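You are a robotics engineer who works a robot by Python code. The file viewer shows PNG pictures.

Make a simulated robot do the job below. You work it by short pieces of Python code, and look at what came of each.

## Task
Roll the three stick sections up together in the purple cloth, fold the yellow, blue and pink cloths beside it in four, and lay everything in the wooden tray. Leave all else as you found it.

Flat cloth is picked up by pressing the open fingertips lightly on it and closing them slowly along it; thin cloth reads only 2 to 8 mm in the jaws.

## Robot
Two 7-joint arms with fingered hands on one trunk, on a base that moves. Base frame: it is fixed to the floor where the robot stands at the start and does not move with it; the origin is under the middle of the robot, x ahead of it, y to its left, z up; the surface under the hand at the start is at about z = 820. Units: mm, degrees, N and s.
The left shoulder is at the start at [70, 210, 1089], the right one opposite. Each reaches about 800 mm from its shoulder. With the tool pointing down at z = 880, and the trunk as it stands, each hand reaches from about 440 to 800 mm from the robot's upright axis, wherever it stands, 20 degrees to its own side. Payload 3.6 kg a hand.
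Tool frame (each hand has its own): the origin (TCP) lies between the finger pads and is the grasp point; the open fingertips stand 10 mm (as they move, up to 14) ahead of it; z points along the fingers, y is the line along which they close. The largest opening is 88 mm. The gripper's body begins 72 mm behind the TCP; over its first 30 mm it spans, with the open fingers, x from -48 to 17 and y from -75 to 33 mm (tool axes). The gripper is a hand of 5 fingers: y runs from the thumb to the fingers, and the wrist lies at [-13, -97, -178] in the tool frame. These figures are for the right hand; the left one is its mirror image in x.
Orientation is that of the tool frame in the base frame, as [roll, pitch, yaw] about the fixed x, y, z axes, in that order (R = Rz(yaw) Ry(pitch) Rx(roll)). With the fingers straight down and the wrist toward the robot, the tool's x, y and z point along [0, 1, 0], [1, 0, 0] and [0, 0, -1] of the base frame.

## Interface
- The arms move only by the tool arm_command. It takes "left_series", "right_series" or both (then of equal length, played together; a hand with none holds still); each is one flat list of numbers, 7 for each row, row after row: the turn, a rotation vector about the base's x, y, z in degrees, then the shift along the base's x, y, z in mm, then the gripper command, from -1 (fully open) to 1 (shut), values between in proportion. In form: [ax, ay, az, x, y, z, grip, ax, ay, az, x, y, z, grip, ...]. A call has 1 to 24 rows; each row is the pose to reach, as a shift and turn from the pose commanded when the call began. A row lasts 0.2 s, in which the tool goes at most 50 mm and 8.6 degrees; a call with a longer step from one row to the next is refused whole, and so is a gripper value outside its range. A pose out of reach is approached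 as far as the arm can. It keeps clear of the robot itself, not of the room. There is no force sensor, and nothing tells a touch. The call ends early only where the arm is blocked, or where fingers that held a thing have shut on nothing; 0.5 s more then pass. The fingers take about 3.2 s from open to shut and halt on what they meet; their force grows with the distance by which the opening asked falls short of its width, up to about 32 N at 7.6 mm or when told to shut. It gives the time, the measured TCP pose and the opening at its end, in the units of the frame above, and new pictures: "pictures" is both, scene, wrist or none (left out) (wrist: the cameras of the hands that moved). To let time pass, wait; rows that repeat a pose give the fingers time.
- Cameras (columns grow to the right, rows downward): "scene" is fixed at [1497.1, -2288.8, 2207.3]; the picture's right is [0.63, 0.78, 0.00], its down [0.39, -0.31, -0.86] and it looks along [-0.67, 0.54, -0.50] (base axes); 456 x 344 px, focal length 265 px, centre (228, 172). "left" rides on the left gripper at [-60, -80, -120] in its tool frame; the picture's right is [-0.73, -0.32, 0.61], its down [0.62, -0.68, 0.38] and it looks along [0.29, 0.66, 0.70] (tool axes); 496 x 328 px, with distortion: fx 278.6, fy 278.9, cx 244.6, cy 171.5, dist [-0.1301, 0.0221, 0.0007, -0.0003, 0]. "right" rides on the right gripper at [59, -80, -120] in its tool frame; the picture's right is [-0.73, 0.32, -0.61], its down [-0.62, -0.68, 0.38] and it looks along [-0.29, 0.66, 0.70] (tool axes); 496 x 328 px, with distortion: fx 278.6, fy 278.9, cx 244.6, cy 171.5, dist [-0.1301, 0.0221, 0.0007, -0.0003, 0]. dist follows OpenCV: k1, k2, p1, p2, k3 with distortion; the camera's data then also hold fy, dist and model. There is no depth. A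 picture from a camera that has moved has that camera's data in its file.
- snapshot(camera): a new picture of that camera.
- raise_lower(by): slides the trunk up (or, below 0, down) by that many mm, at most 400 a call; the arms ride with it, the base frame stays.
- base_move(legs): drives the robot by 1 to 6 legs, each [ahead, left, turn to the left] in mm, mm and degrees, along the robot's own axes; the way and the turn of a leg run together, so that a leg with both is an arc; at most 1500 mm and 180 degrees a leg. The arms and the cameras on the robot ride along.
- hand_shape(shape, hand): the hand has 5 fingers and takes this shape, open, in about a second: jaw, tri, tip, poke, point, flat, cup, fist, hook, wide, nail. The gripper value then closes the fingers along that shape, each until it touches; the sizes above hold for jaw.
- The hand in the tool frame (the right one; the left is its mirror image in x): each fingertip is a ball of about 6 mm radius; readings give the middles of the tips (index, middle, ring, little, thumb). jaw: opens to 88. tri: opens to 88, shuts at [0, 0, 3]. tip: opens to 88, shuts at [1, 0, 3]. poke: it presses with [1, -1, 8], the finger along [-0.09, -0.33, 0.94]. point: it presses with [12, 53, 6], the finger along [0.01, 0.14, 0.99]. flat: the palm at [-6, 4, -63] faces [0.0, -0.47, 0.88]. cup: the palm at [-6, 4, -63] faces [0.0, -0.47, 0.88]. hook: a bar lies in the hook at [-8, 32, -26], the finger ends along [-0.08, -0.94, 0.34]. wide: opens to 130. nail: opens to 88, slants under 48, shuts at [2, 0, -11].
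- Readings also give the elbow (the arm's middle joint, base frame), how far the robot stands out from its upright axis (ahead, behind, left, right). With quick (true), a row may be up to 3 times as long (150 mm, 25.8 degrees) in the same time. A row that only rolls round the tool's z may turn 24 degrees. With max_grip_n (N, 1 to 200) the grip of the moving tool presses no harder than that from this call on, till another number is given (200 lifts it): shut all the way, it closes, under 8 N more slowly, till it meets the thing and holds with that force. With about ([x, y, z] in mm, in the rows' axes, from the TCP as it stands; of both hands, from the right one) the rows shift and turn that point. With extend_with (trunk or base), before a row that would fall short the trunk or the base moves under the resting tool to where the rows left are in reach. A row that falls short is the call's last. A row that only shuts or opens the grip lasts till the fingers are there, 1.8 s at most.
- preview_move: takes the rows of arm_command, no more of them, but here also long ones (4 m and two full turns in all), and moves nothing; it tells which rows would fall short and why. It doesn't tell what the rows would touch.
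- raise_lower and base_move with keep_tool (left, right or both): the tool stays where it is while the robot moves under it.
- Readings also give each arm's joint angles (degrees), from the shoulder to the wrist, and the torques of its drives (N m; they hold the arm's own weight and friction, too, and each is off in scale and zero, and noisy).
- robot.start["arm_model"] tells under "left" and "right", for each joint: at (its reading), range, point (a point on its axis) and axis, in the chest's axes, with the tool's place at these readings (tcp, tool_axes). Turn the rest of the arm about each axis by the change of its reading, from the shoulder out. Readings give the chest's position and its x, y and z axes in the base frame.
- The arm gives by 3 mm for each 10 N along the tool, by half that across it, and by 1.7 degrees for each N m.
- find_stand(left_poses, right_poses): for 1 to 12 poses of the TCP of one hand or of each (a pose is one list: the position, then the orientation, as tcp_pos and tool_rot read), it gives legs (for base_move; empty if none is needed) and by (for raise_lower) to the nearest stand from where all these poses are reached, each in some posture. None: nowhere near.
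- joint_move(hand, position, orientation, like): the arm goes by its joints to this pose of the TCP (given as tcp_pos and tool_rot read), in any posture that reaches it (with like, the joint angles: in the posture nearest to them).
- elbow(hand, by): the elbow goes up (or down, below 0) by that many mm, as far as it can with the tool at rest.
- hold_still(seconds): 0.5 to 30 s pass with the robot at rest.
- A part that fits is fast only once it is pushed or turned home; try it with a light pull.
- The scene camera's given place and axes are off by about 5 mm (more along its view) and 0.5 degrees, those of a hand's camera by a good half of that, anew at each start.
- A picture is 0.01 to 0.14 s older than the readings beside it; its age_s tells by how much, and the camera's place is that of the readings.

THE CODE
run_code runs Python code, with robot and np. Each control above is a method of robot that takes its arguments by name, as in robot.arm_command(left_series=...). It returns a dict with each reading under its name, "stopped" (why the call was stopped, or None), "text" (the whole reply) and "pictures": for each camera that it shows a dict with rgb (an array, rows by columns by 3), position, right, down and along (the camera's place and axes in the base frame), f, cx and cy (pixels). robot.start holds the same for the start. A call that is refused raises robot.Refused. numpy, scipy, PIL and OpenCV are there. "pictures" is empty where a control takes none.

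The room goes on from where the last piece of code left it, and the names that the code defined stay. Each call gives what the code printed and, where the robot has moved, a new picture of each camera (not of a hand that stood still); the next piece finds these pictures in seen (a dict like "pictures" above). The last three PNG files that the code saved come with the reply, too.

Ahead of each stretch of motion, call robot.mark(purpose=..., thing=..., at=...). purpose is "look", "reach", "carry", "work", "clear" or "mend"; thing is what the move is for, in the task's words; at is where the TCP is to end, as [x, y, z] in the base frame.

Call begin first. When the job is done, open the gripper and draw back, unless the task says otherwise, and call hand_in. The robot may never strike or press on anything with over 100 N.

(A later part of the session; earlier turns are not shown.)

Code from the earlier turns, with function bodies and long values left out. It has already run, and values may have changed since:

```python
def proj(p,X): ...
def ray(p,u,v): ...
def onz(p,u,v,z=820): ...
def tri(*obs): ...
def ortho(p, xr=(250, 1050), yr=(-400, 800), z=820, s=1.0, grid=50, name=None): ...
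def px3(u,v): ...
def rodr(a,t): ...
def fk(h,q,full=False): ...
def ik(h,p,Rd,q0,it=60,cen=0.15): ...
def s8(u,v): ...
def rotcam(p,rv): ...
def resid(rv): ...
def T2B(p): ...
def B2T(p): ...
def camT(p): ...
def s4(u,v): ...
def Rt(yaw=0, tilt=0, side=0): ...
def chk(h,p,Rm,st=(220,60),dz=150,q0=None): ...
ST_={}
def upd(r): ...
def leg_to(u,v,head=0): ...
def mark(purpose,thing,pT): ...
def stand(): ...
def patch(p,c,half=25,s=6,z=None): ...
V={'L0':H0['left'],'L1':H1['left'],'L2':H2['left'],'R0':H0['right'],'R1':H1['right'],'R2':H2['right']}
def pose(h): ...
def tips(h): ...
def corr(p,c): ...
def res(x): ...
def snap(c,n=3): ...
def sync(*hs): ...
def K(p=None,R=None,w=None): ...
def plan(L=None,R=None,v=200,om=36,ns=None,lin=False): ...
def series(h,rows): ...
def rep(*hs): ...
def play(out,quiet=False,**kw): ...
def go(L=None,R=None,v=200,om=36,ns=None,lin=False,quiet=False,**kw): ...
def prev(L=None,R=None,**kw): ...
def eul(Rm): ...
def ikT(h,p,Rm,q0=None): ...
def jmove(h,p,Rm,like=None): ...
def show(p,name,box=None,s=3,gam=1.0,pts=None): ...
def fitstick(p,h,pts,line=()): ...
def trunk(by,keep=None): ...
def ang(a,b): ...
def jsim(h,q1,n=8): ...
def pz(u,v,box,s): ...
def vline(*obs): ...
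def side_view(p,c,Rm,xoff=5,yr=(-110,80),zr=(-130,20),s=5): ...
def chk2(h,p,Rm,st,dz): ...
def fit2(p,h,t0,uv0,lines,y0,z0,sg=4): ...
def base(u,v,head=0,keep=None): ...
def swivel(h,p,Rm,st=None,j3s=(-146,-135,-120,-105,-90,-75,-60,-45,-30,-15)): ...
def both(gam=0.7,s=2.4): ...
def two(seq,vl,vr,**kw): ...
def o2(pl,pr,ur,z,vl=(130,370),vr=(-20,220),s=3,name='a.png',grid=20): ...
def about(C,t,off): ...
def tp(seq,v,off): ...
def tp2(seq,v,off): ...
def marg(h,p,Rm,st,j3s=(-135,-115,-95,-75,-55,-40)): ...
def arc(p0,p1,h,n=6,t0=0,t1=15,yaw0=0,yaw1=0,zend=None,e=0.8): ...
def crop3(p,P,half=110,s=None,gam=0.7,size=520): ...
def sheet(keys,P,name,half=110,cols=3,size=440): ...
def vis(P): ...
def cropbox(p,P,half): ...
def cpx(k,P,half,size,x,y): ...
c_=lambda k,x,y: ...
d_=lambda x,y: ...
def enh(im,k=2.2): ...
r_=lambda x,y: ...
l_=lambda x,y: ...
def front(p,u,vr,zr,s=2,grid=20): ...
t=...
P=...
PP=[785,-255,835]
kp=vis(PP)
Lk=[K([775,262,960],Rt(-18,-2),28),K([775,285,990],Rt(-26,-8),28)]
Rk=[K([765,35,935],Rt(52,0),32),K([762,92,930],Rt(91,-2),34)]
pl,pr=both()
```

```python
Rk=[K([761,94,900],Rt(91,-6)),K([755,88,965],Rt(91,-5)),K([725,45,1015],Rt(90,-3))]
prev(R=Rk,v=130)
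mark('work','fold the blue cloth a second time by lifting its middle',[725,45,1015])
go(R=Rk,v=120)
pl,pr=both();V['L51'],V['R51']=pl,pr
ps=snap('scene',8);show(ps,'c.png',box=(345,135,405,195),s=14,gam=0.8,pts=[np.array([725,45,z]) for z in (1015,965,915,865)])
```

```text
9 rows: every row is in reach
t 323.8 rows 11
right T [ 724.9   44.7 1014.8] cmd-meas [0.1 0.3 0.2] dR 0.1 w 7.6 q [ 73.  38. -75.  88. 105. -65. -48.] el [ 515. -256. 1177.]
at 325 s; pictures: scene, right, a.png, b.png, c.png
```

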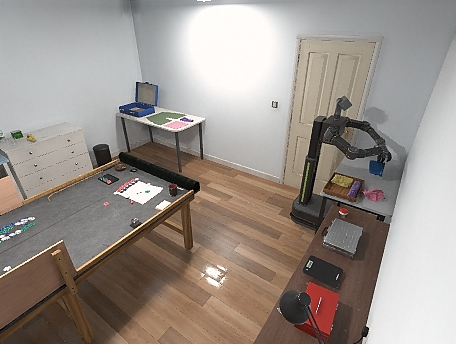

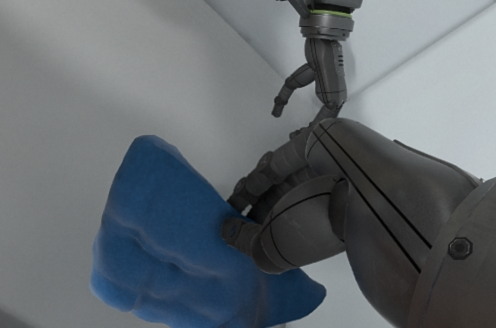

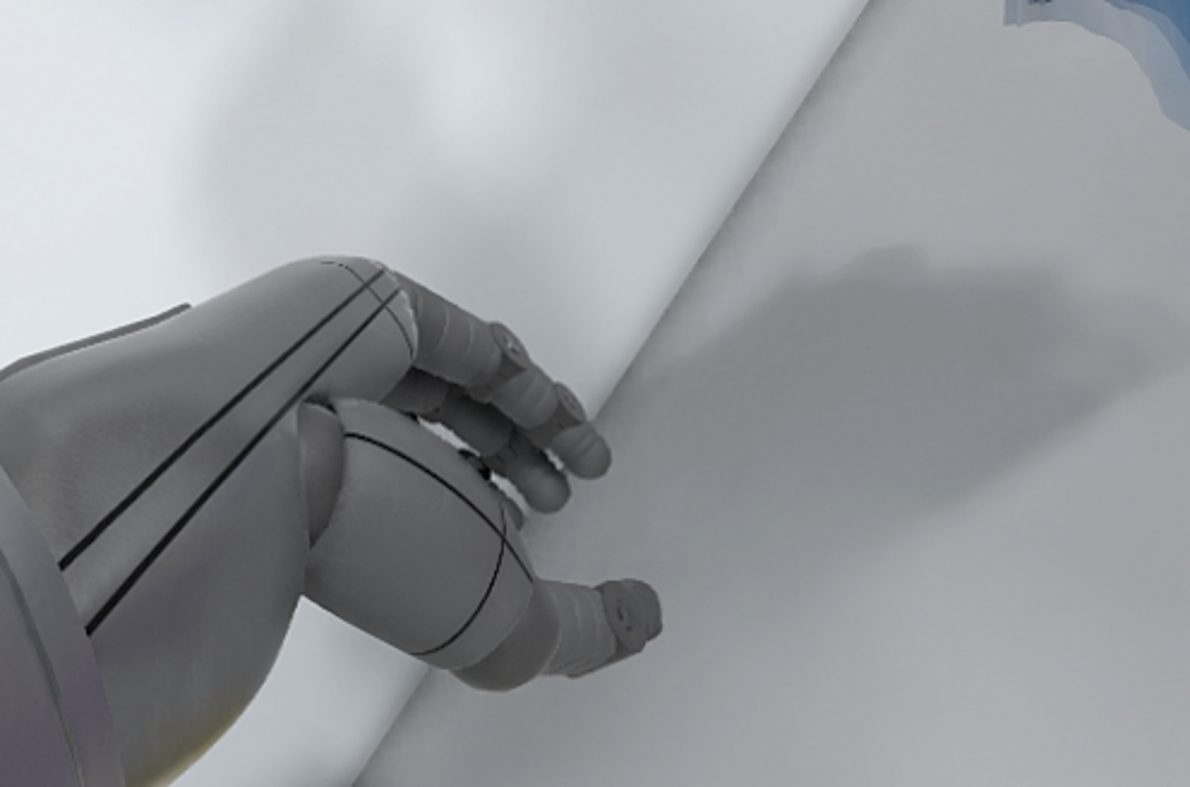

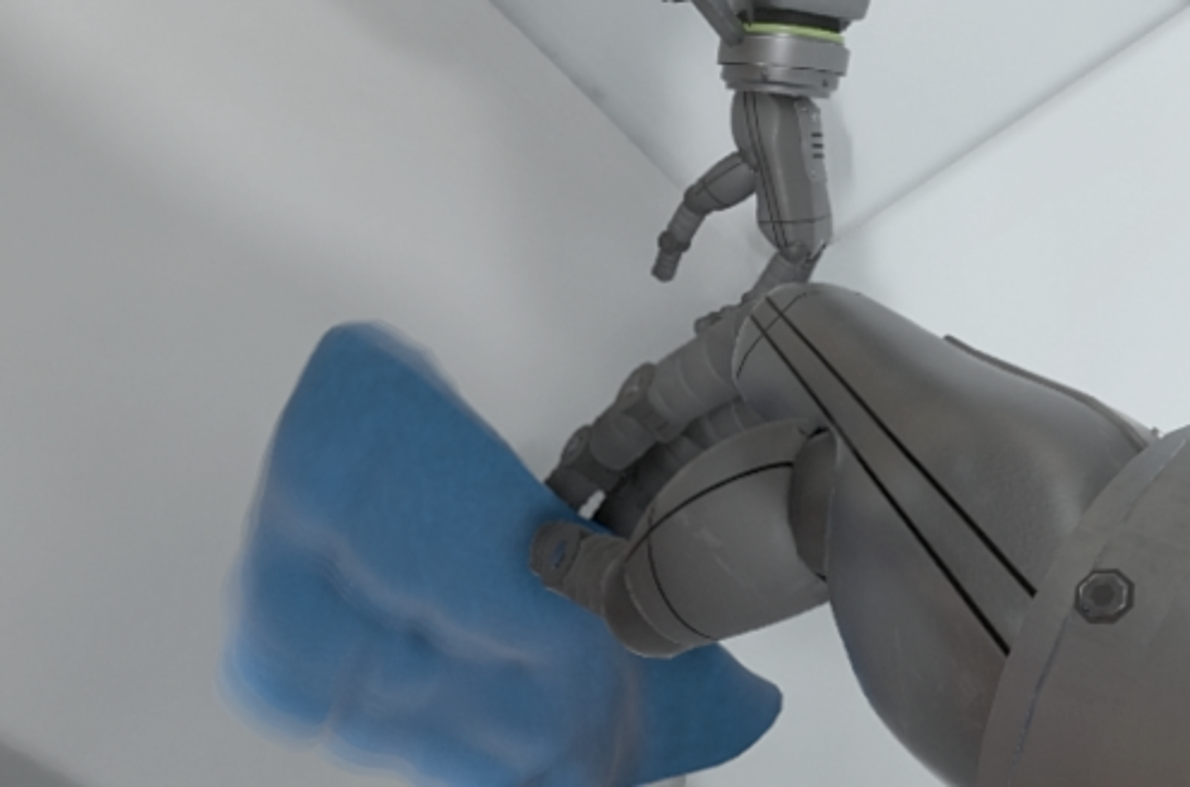

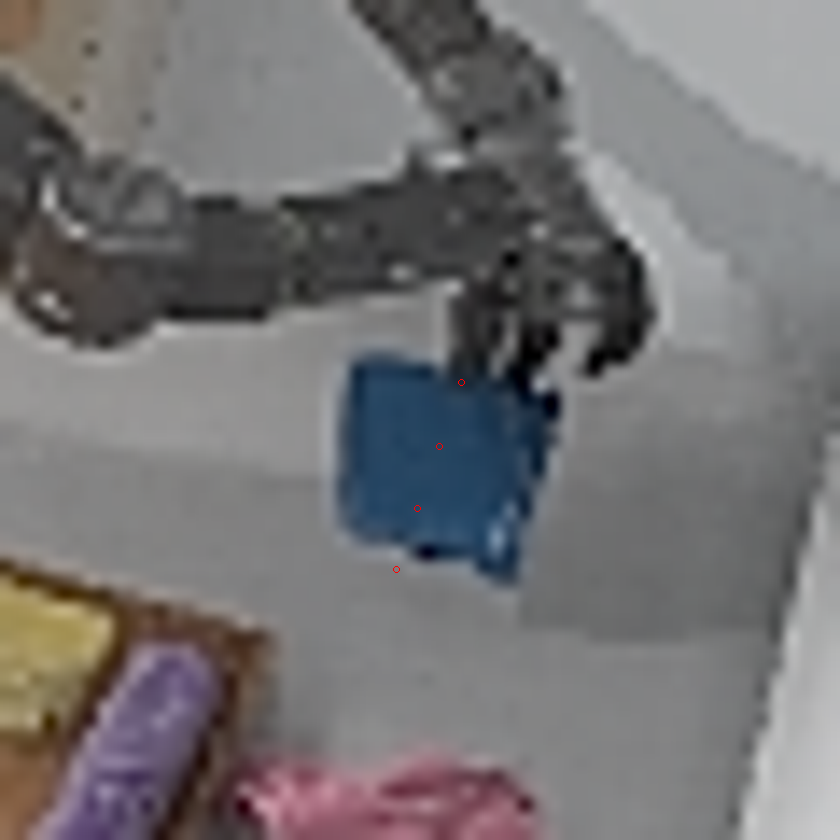

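```python
print({k:v for k,v in ST_.items() if 'stand' in k or 'out' in k or 'ext' in k})
t=ST_['text'];i=t.find('stands out');print(t[max(0,i-60):i+200])
ps=snap('scene',8)
pts=[np.array(p,float) for p in [(372,-460,820),(372,-460,0),(420,-410,0),(420,-410,400),(199,122,0),(199+200,122-250,100),(199-250,122-250,100)]]
show(ps,'c.png',box=(270,150,400,280),s=8,gam=0.6,pts=pts)
```

```text
{'stands out': [630.0, 270.0, 500.0, 450.0], "left joints allow a turn about the tool's z of": [20.0, -150.0], "right joints allow a turn about the tool's z of": [190.0, -40.0]}
Traceback (most recent call last):
  File "code142", line 2, in <module>
    t=ST_['text'];i=t.find('stands out');print(t[max(0,i-60):i+200])
      ~~~^^^^^^^^
KeyError: 'text'
at 325 s; pictures: none, as the robot has not moved
```

```python
ps=snap('scene',8)
pts=[np.array(p,float) for p in [(372,-460,820),(372,-460,0),(420,-410,0),(420,-410,400),(199,122,0),(199+200,122-250,100),(199-250,122-250,100)]]
show(ps,'c.png',box=(270,150,400,280),s=8,gam=0.6,pts=pts)
p=V['R36']
for xy in [(0,170),(40,105),(125,325),(400,75),(310,0),(20,235)]: print(xy,onz(p,xy[0]/2.4,xy[1]/2.4,130).round(),onz(p,xy[0]/2.4,xy[1]/2.4,200).round())
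```

```text
(0, 170) [-45. -29. 130.] [ -7. -39. 200.]
(40, 105) [-74.  62. 130.] [-34.  44. 200.]
(125, 325) [185. -77. 130.] [205. -84. 200.]
(400, 75) [196. 437. 130.] [215. 389. 200.]
(310, 0) [ 33. 430. 130.] [ 64. 383. 200.]
(20, 235) [ 27. -72. 130.] [ 60. -79. 200.]
at 325 s; pictures: c.png
```

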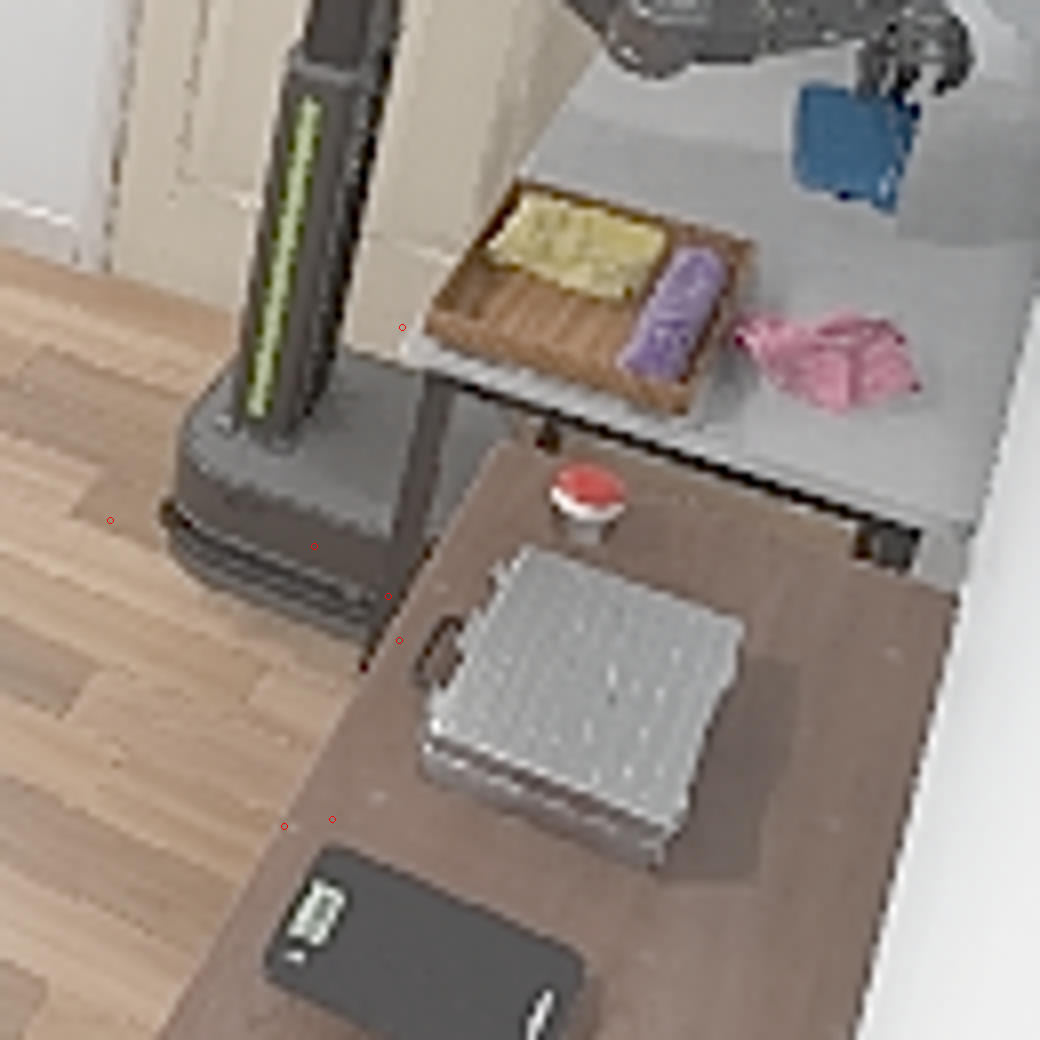

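```python
mark('carry','blue cloth to the tray',[492,-398,975])
base(203,-80,0)
Rk=[K([620,-270,1022],Rt(90,-2)),K([520,-365,1018],Rt(90,0)),K([493,-392,995],Rt(90,0)),K([492,-396,974],Rt(90,0))]
prev(R=Rk,v=130)
for k in Rk: print(marg('right',k['p'],k['R'],stand()))
```

```text
stand [ 200.1  -80.4    0.3 1244.9]
left T [777.6  88.  944.1] cmd-meas [0. 0. 0.] dR 0.0 w 28.6 q [ 69.  52. -88. 102.  46. -40.  41.] el [ 469.  354. 1171.]
right T [ 729.6 -152.7 1014.8] cmd-meas [0. 0. 0.] dR 0.0 w 7.6 q [ 73.  38. -75.  88. 105. -65. -49.] el [ 523. -456. 1177.]
16 rows: every row is in reach
12/30/24/18/11/3
12/16/17/17/17/17
9/15/16/16/16/16
12/18/18/18/18/18
at 328 s; pictures: scene, right, left
```

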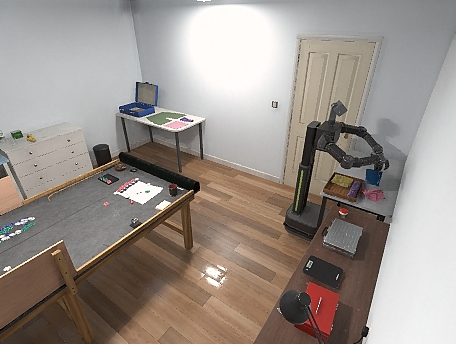

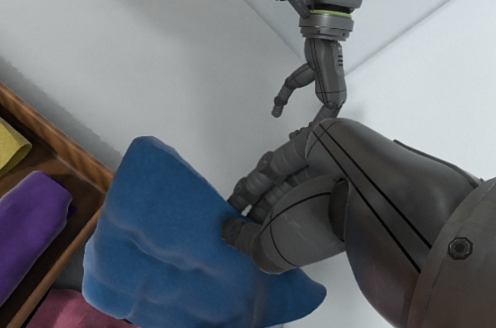

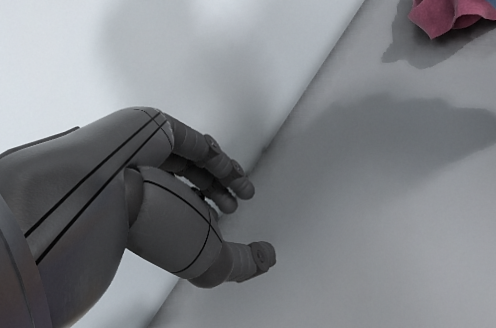

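```python
pr=snap('right');p0=pose('right')[0]
for xy in [(92,298),(130,315),(86,255)]: print((onz(pr,*xy,p0[2]-128)-p0).round())
Rk=[K([630,-255,1030],Rt(90,-2)),K([525,-350,1026],Rt(90,0)),K([494,-378,1000],Rt(90,0)),K([492,-384,975],Rt(90,0))]
go(R=Rk,v=130)
pr=snap('right');show(pr,'a.png',gam=0.7,s=2.4);V['R52']=pr
ps=snap('scene',8);show(ps,'c.png',box=(315,155,375,215),s=14,gam=0.8)
```

```text
[ -26.  -45. -128.]
[   7.  -41. -128.]
[ -48.  -21. -128.]
t 334.0 rows 15
right T [ 492.3 -383.7  975.3] cmd-meas [-0.3 -0.3 -0.3] dR 0.3 w 7.3 q [ 54. 100. -77. 128. 119. -54. -77.] el [ 258. -597. 1264.]
at 334 s; pictures: scene, right, a.png, c.png
```

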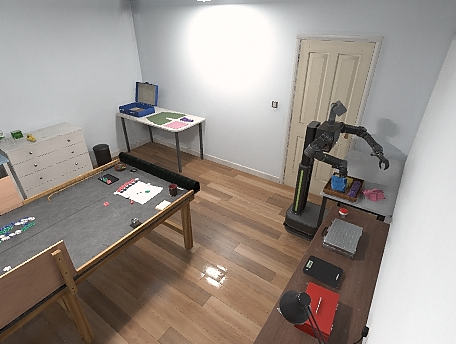

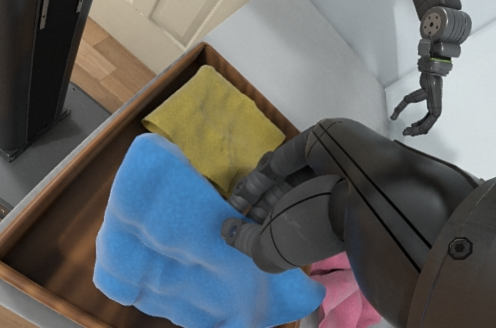

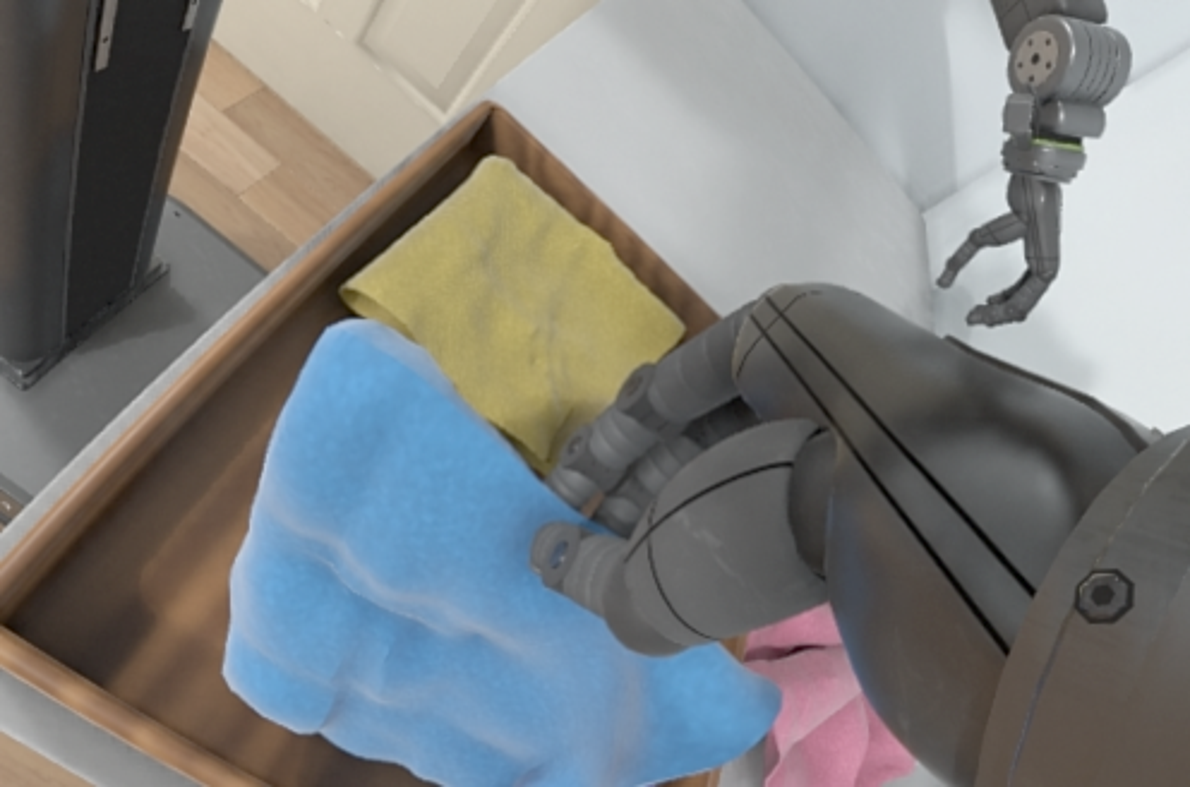

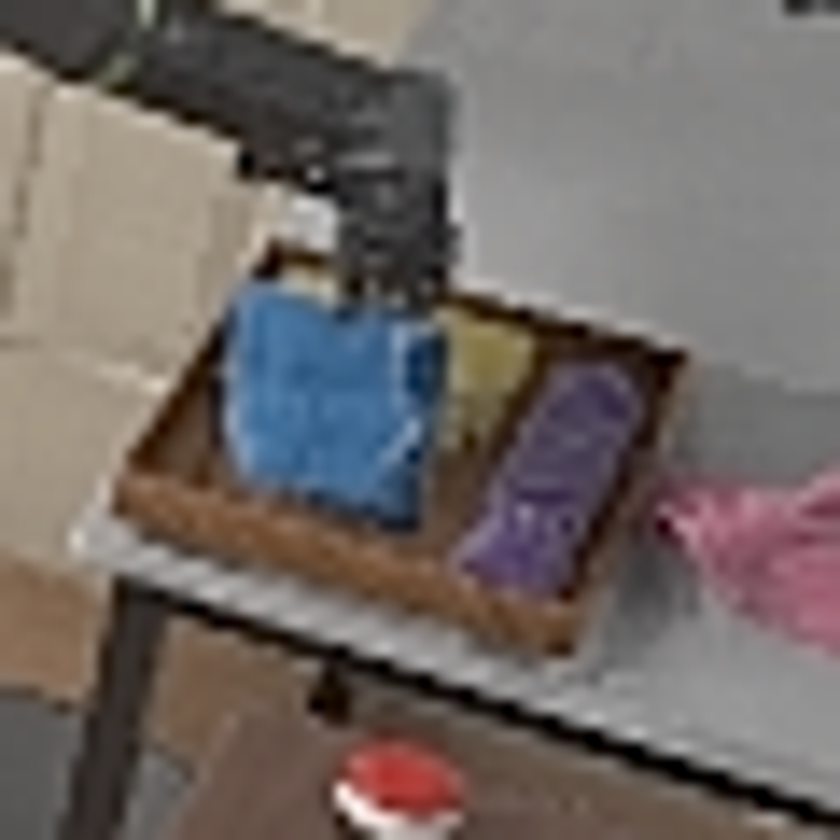

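```python
p=V['L51']
for xy in [(1005,25),(1080,25),(1185,125),(1185,70)]:
    print(xy,[(onz(p,xy[0]/2.4,xy[1]/2.4,z)-np.array([725,45,1015])).round().tolist() for z in (880,890)])
print(marg('right',[492,-412,975],Rt(90,8),stand()),marg('right',[492,-260,866],Rt(90,20),stand()))
```

```text
(1005, 25) [[77.0, 9.0, -135.0], [68.0, 22.0, -125.0]]
(1080, 25) [[48.0, 13.0, -135.0], [41.0, 26.0, -125.0]]
(1185, 125) [[2.0, 60.0, -135.0], [-2.0, 70.0, -125.0]]
(1185, 70) [[9.0, 38.0, -135.0], [5.0, 49.0, -125.0]]
9/15/16/16/16/16 12/12/12/12/6/-2
at 334 s; pictures: none, as the robot has not moved
```

```python
Rk=[K([492,-405,968],Rt(90,4)),K([492,-404,954],Rt(90,7)),K([492,-372,936],Rt(90,11)),K([492,-325,910],Rt(90,15)),K([492,-282,884],Rt(90,18)),K([492,-256,868],Rt(90,19))]
prev(R=Rk,v=100)
mark('carry','lay the blue cloth in the tray',[492,-256,868])
go(R=Rk,v=95)
pr=snap('right');show(pr,'a.png',gam=0.7,s=2.4);V['R53']=pr
ps=snap('scene',8);show(ps,'c.png',box=(315,155,375,215),s=14,gam=0.8)
```

```text
13 rows: every row is in reach
t 337.7 rows 13
right T [ 492.  -255.4  869.1] cmd-meas [ 0.  -0.6 -1.1] dR 0.3 w 7.3 q [ 50.  64. -87. 134.  60. -62. -19.] el [ 397. -553. 1142.]
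at 338 s; pictures: scene, right, a.png, c.png
```

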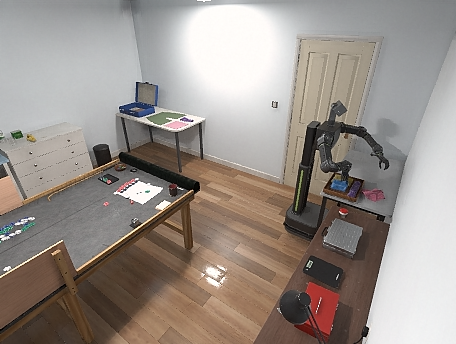

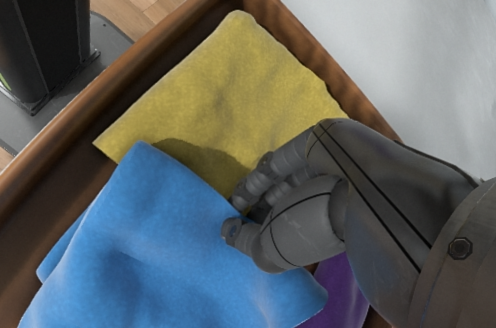

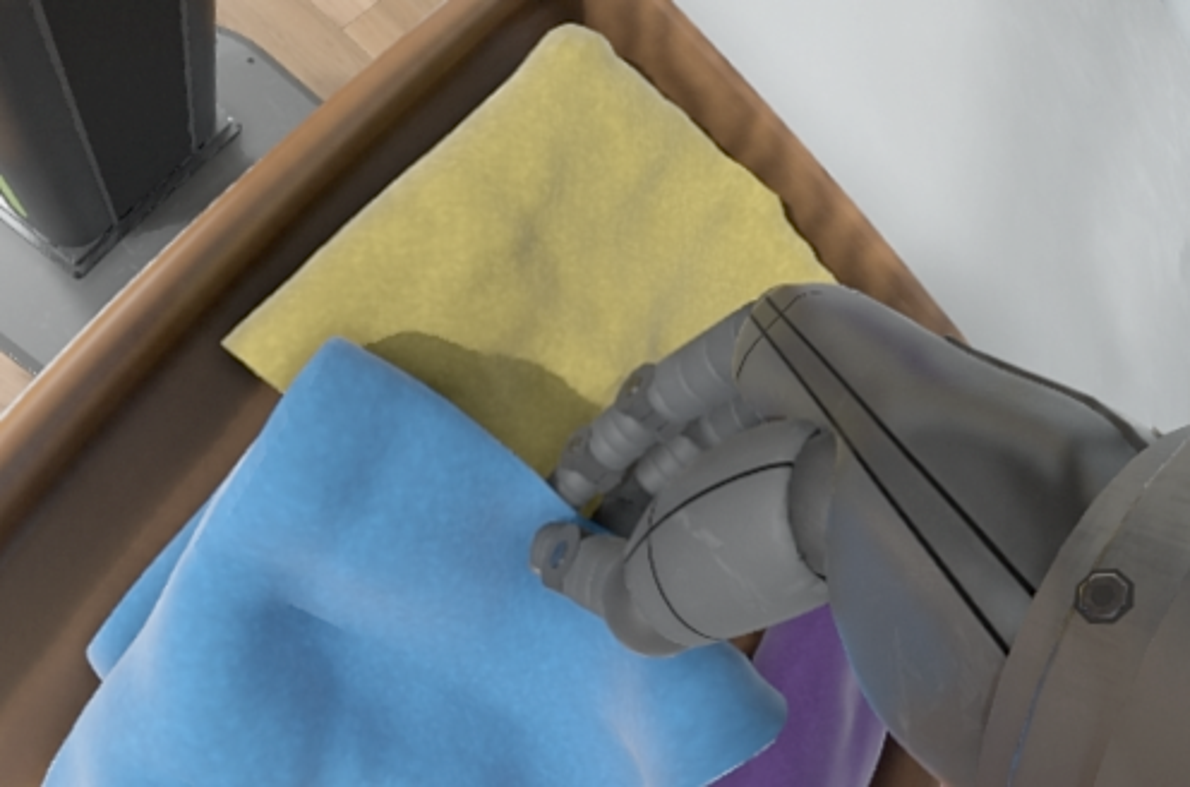

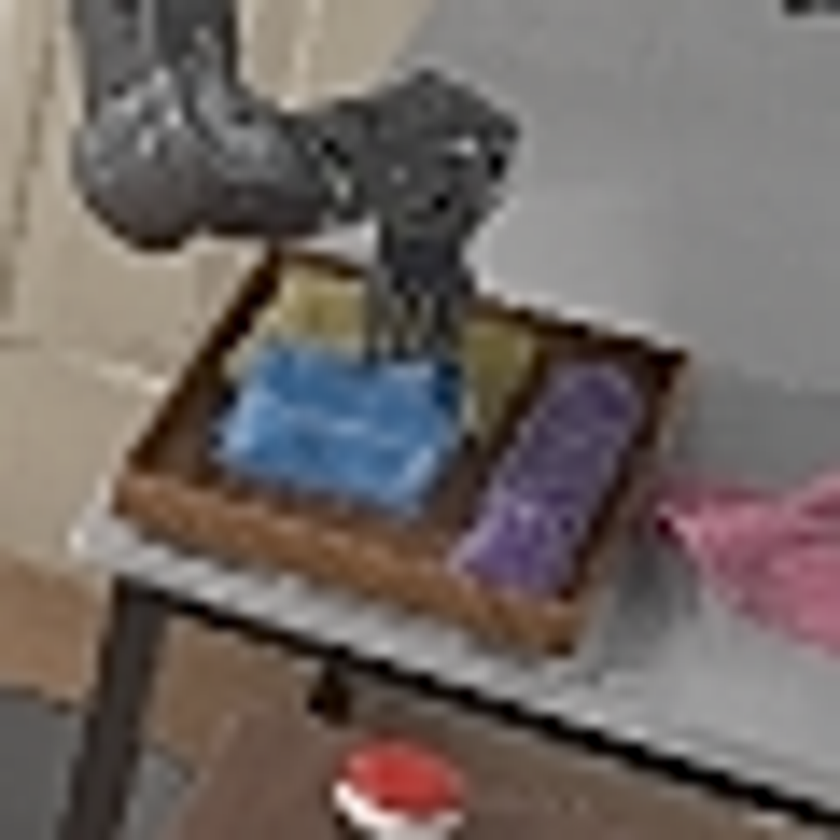

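```python
print([onz(pr,90/2.4,655/2.4,z).round() for z in (831,840,850)])
ortho(pr,(390,620),(-420,-180),836,s=4,grid=20,name='b.png');
```

```text
[array([ 425., -334.,  831.]), array([ 425., -332.,  840.]), array([ 426., -329.,  850.])]
at 338 s; pictures: b.png
```

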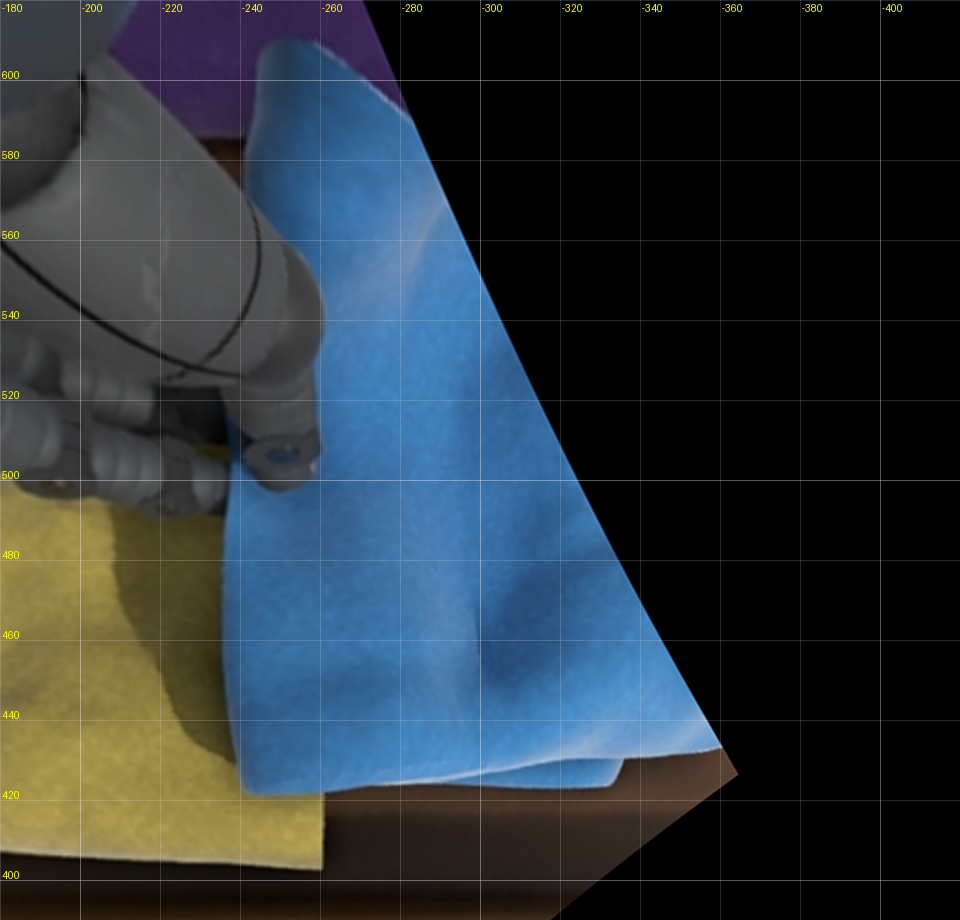

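```python
pr=snap('right',10)
enh(crop3(pr,[430,-305,838],65,size=1000),1.8).save('a.png')
ps=snap('scene',16);show(ps,'c.png',box=(326,176,354,196),s=36,gam=0.7)
pl=snap('left');show(pl,'b.png',gam=0.7,s=2)
```

```text
at 338 s; pictures: a.png, c.png, b.png
```

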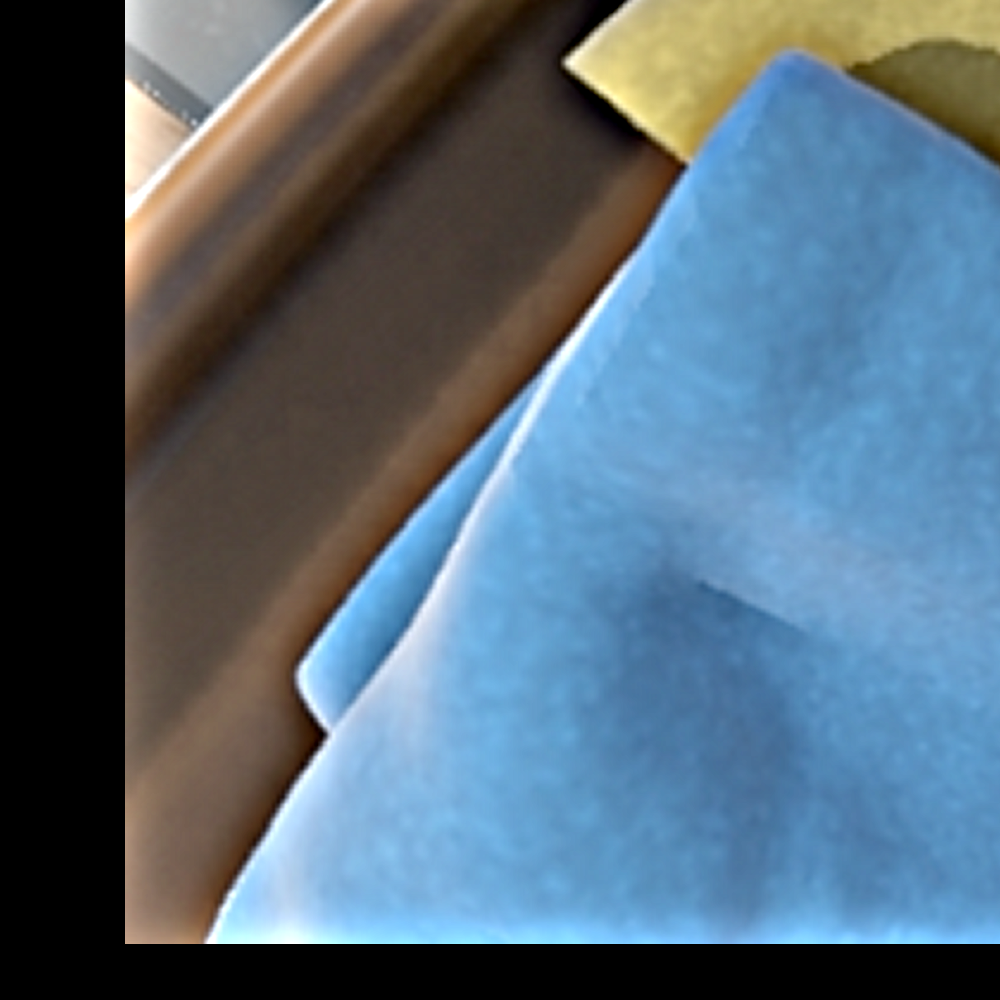

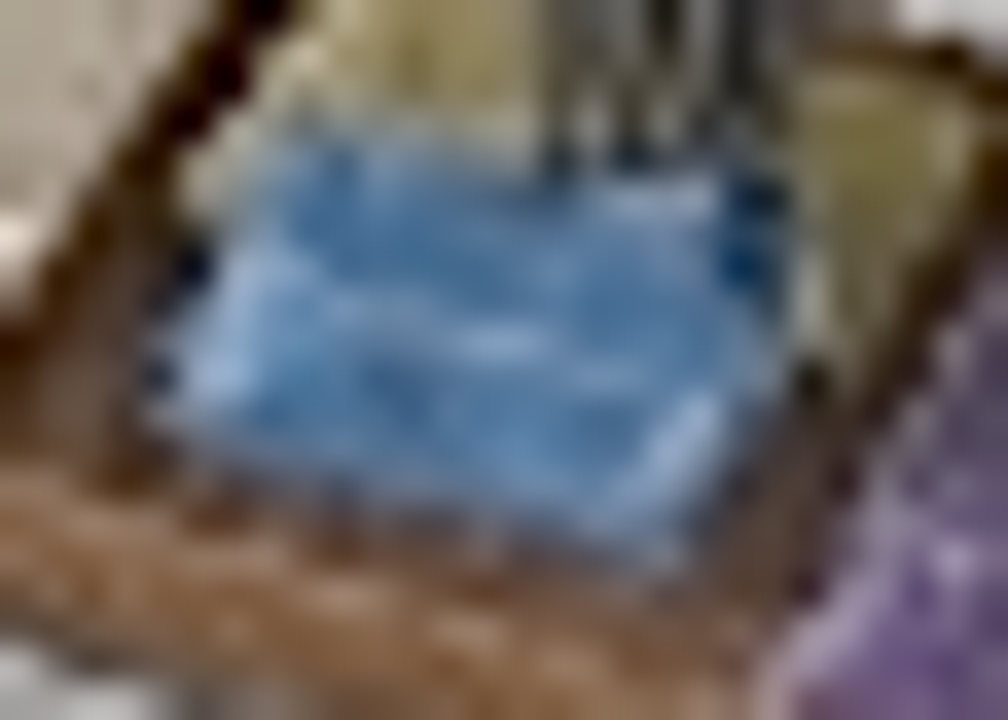

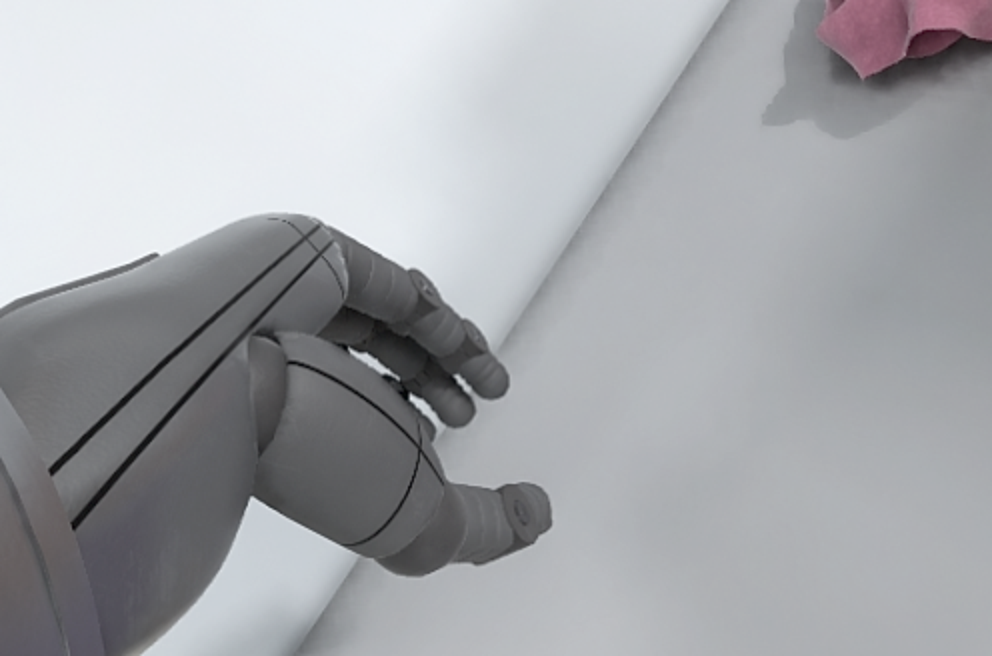

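```python
Rk1=[K([492,-300,905],Rt(90,15)),K([494,-365,965],Rt(90,10)),K([497,-430,1012],Rt(90,8)),K([497,-490,1008],Rt(90,10)),K([495,-508,968],Rt(90,12))]
Rk2=[K([493,-450,955],Rt(90,14)),K([492,-385,944],Rt(90,16)),K([492,-340,918],Rt(90,18)),K([492,-308,886],Rt(90,19)),K([492,-288,866],Rt(90,19))]
prev(R=Rk1+Rk2,v=130)
for k in Rk1+Rk2[:2]: print(marg('right',k['p'],k['R'],stand()))
```

```text
28 rows: every row is in reach
9/9/9/9/9/9
10/10/10/10/10/10
-3/5/10/15/18/18
-13/-2/5/11/18/25
-5/6/12/17/24/28
7/14/18/19/19/19
11/11/11/11/11/11
at 338 s; pictures: scene
```

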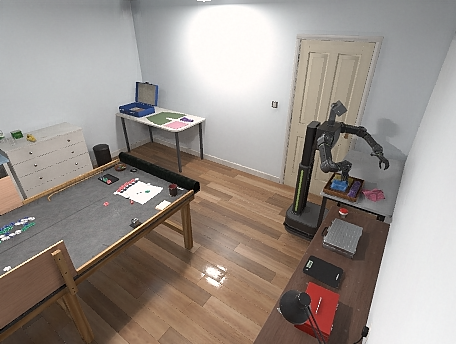

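```python
Rk1=[K([492,-295,905],Rt(90,15)),K([494,-350,965],Rt(90,10)),K([497,-388,1010],Rt(90,8)),K([497,-455,1015],Rt(90,9)),K([497,-500,998],Rt(90,11)),K([495,-508,968],Rt(90,12))]
mark('mend','blue cloth: its lower half caught on the tray floor',[495,-508,968])
go(R=Rk1,v=130)
pr=snap('right');show(pr,'a.png',gam=0.7,s=2.4);V['R54']=pr
ps=snap('scene',8);show(ps,'c.png',box=(305,160,365,220),s=14,gam=0.8)
```

```text
t 341.7 rows 17
right T [ 495.  -508.6  968.1] cmd-meas [ 0.   0.6 -0.1] dR 0.3 w 7.3 q [ 60. 104. -82. 115. 115. -65. -89.] el [ 235. -595. 1272.]
at 342 s; pictures: scene, right, a.png, c.png
```

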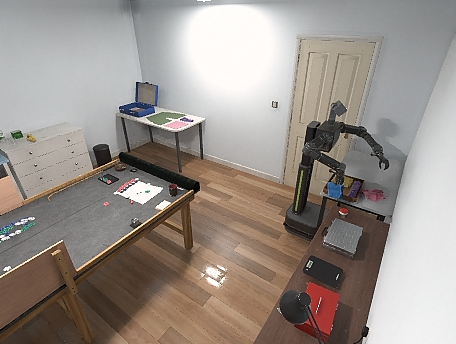

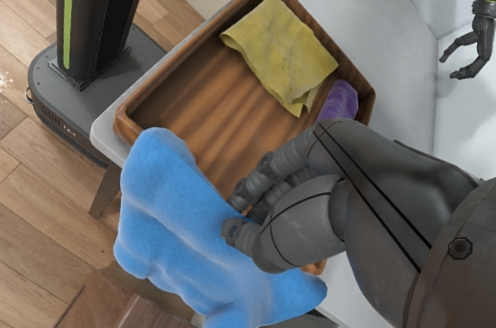

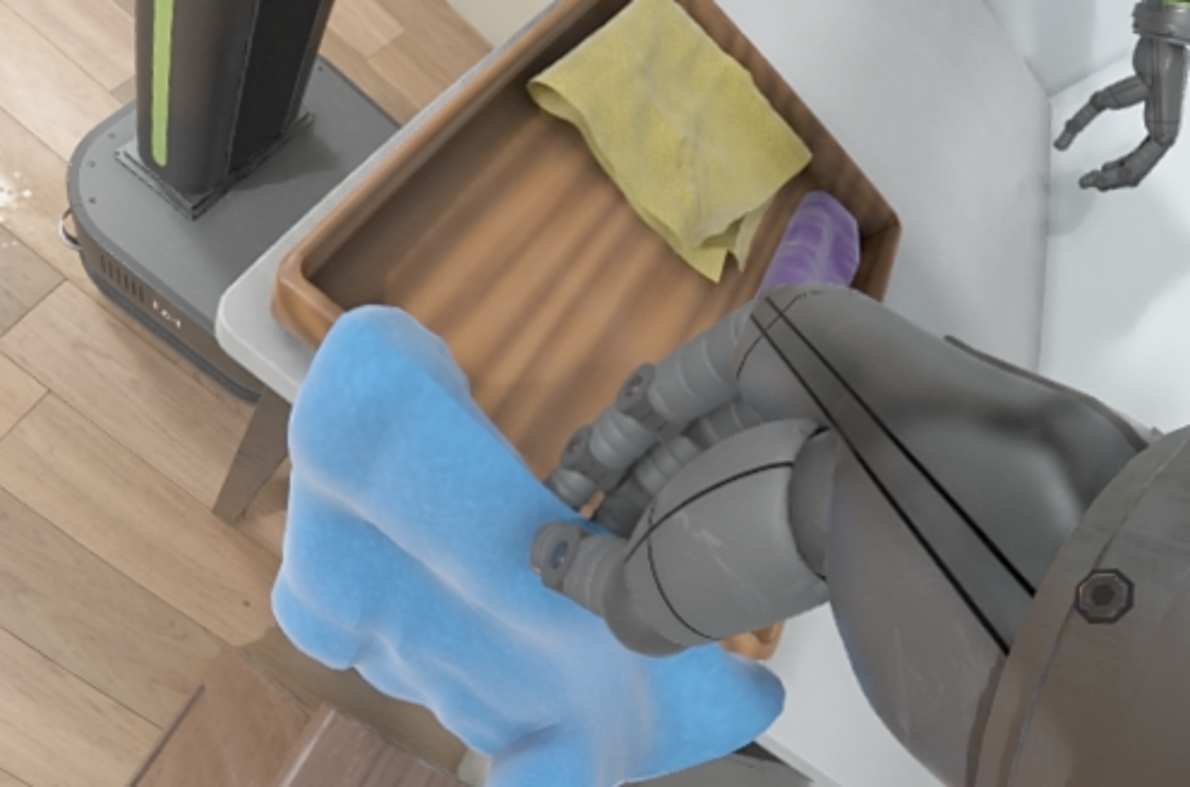

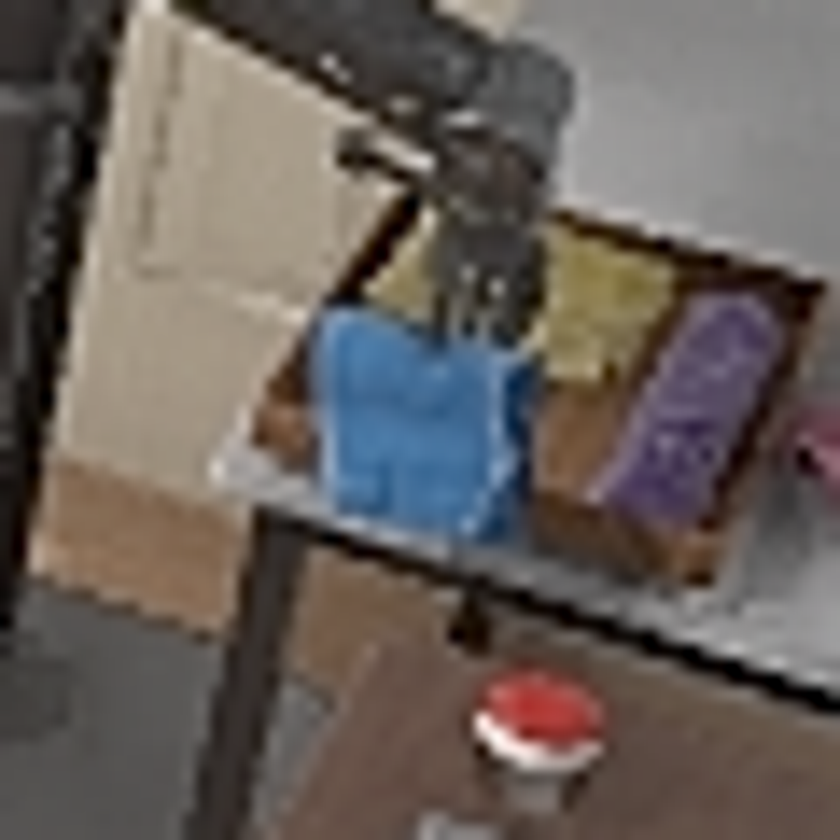

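```python
mark('carry','lay the blue cloth in the tray',[492,-288,866])
go(R=Rk2[:3],v=110)
pr=snap('right');show(pr,'b.png',gam=0.7,s=2)
ps=snap('scene',8);show(ps,'c.png',box=(305,160,365,220),s=14,gam=0.8)
```

```text
t 344.5 rows 9
right T [ 492.3 -340.7  918.7] cmd-meas [-0.3  0.7 -0.7] dR 0.2 w 7.3 q [ 53.  84. -81. 136.  78. -58. -39.] el [ 325. -591. 1212.]
at 345 s; pictures: scene, right, b.png, c.png
```

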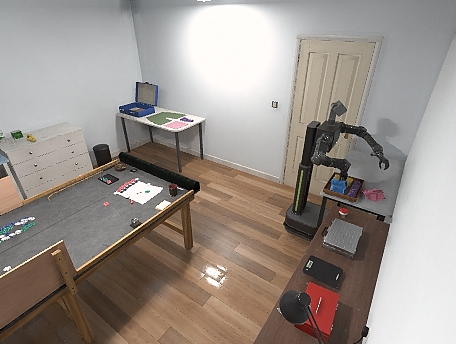

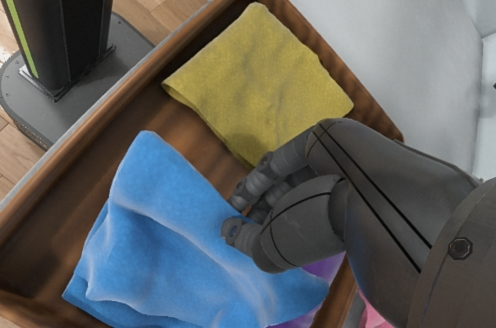

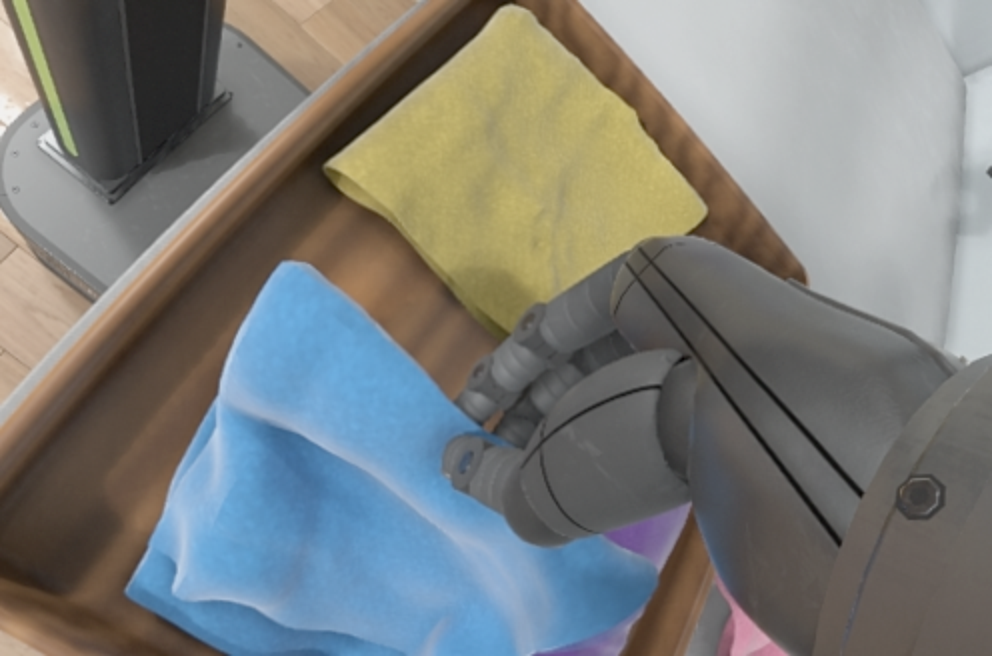

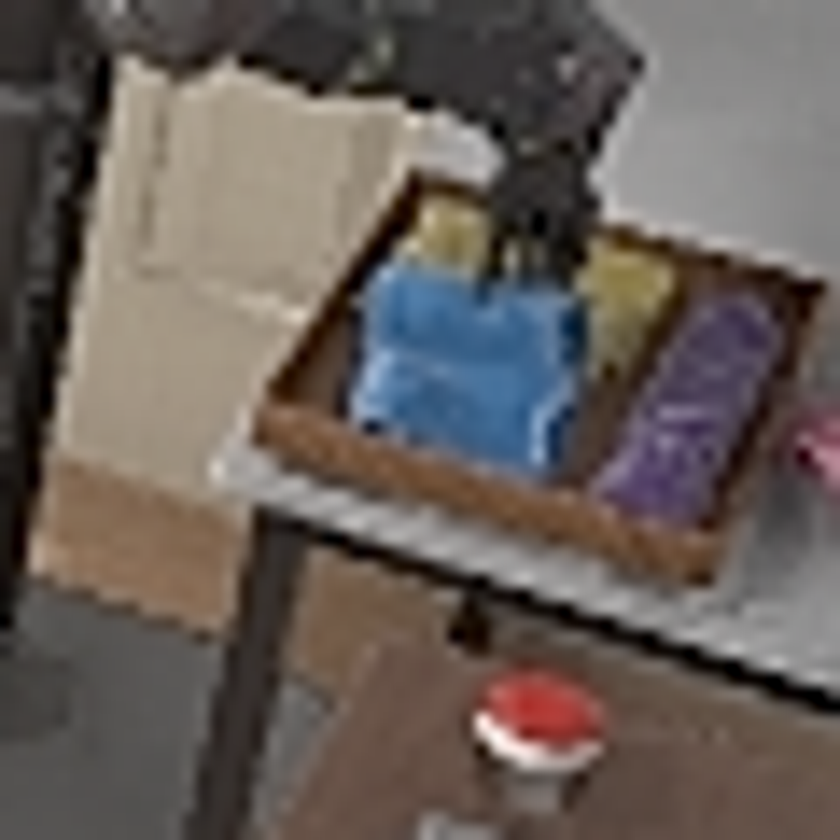

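```python
go(R=[K([492,-310,886],Rt(90,19)),K([492,-289,863],Rt(90,19))],v=95)
mark('clear','let go of the blue cloth',[520,-340,975])
go(R=[K([492,-290,864],Rt(90,19),16)],ns=[3],lin=True)
Rk=[K([493,-292,900],Rt(90,19),20),K([530,-345,975],Rt(78,20),28)]
prev(R=Rk)
go(R=Rk,v=160)
pr=snap('right');show(pr,'a.png',gam=0.8,s=2.4);V['R55']=pr
ortho(pr,(380,690),(-470,-130),842,s=2.6,grid=20,name='c.png');
```

```text
t 346.6 rows 5
right T [ 492.2 -289.2  863.3] cmd-meas [-0.2  0.2 -0.3] dR 0.2 w 7.3 q [ 47.  70. -85. 132.  63. -58. -26.] el [ 372. -568. 1157.]
t 348.0 rows 3
right T [ 492.4 -290.6  864.2] cmd-meas [-0.4  0.6 -0.2] dR 0.2 w 15.9 q [ 47.  70. -85. 132.  63. -58. -27.] el [ 371. -568. 1158.]
4 rows: every row is in reach
t 349.7 rows 6
right T [ 530.  -345.7  975.4] cmd-meas [ 0.   0.7 -0.4] dR 0.3 w 28.1 q [ 59.  82. -72. 135.  85. -68. -27.] el [ 335. -590. 1218.]
at 350 s; pictures: scene, right, a.png, c.png
```

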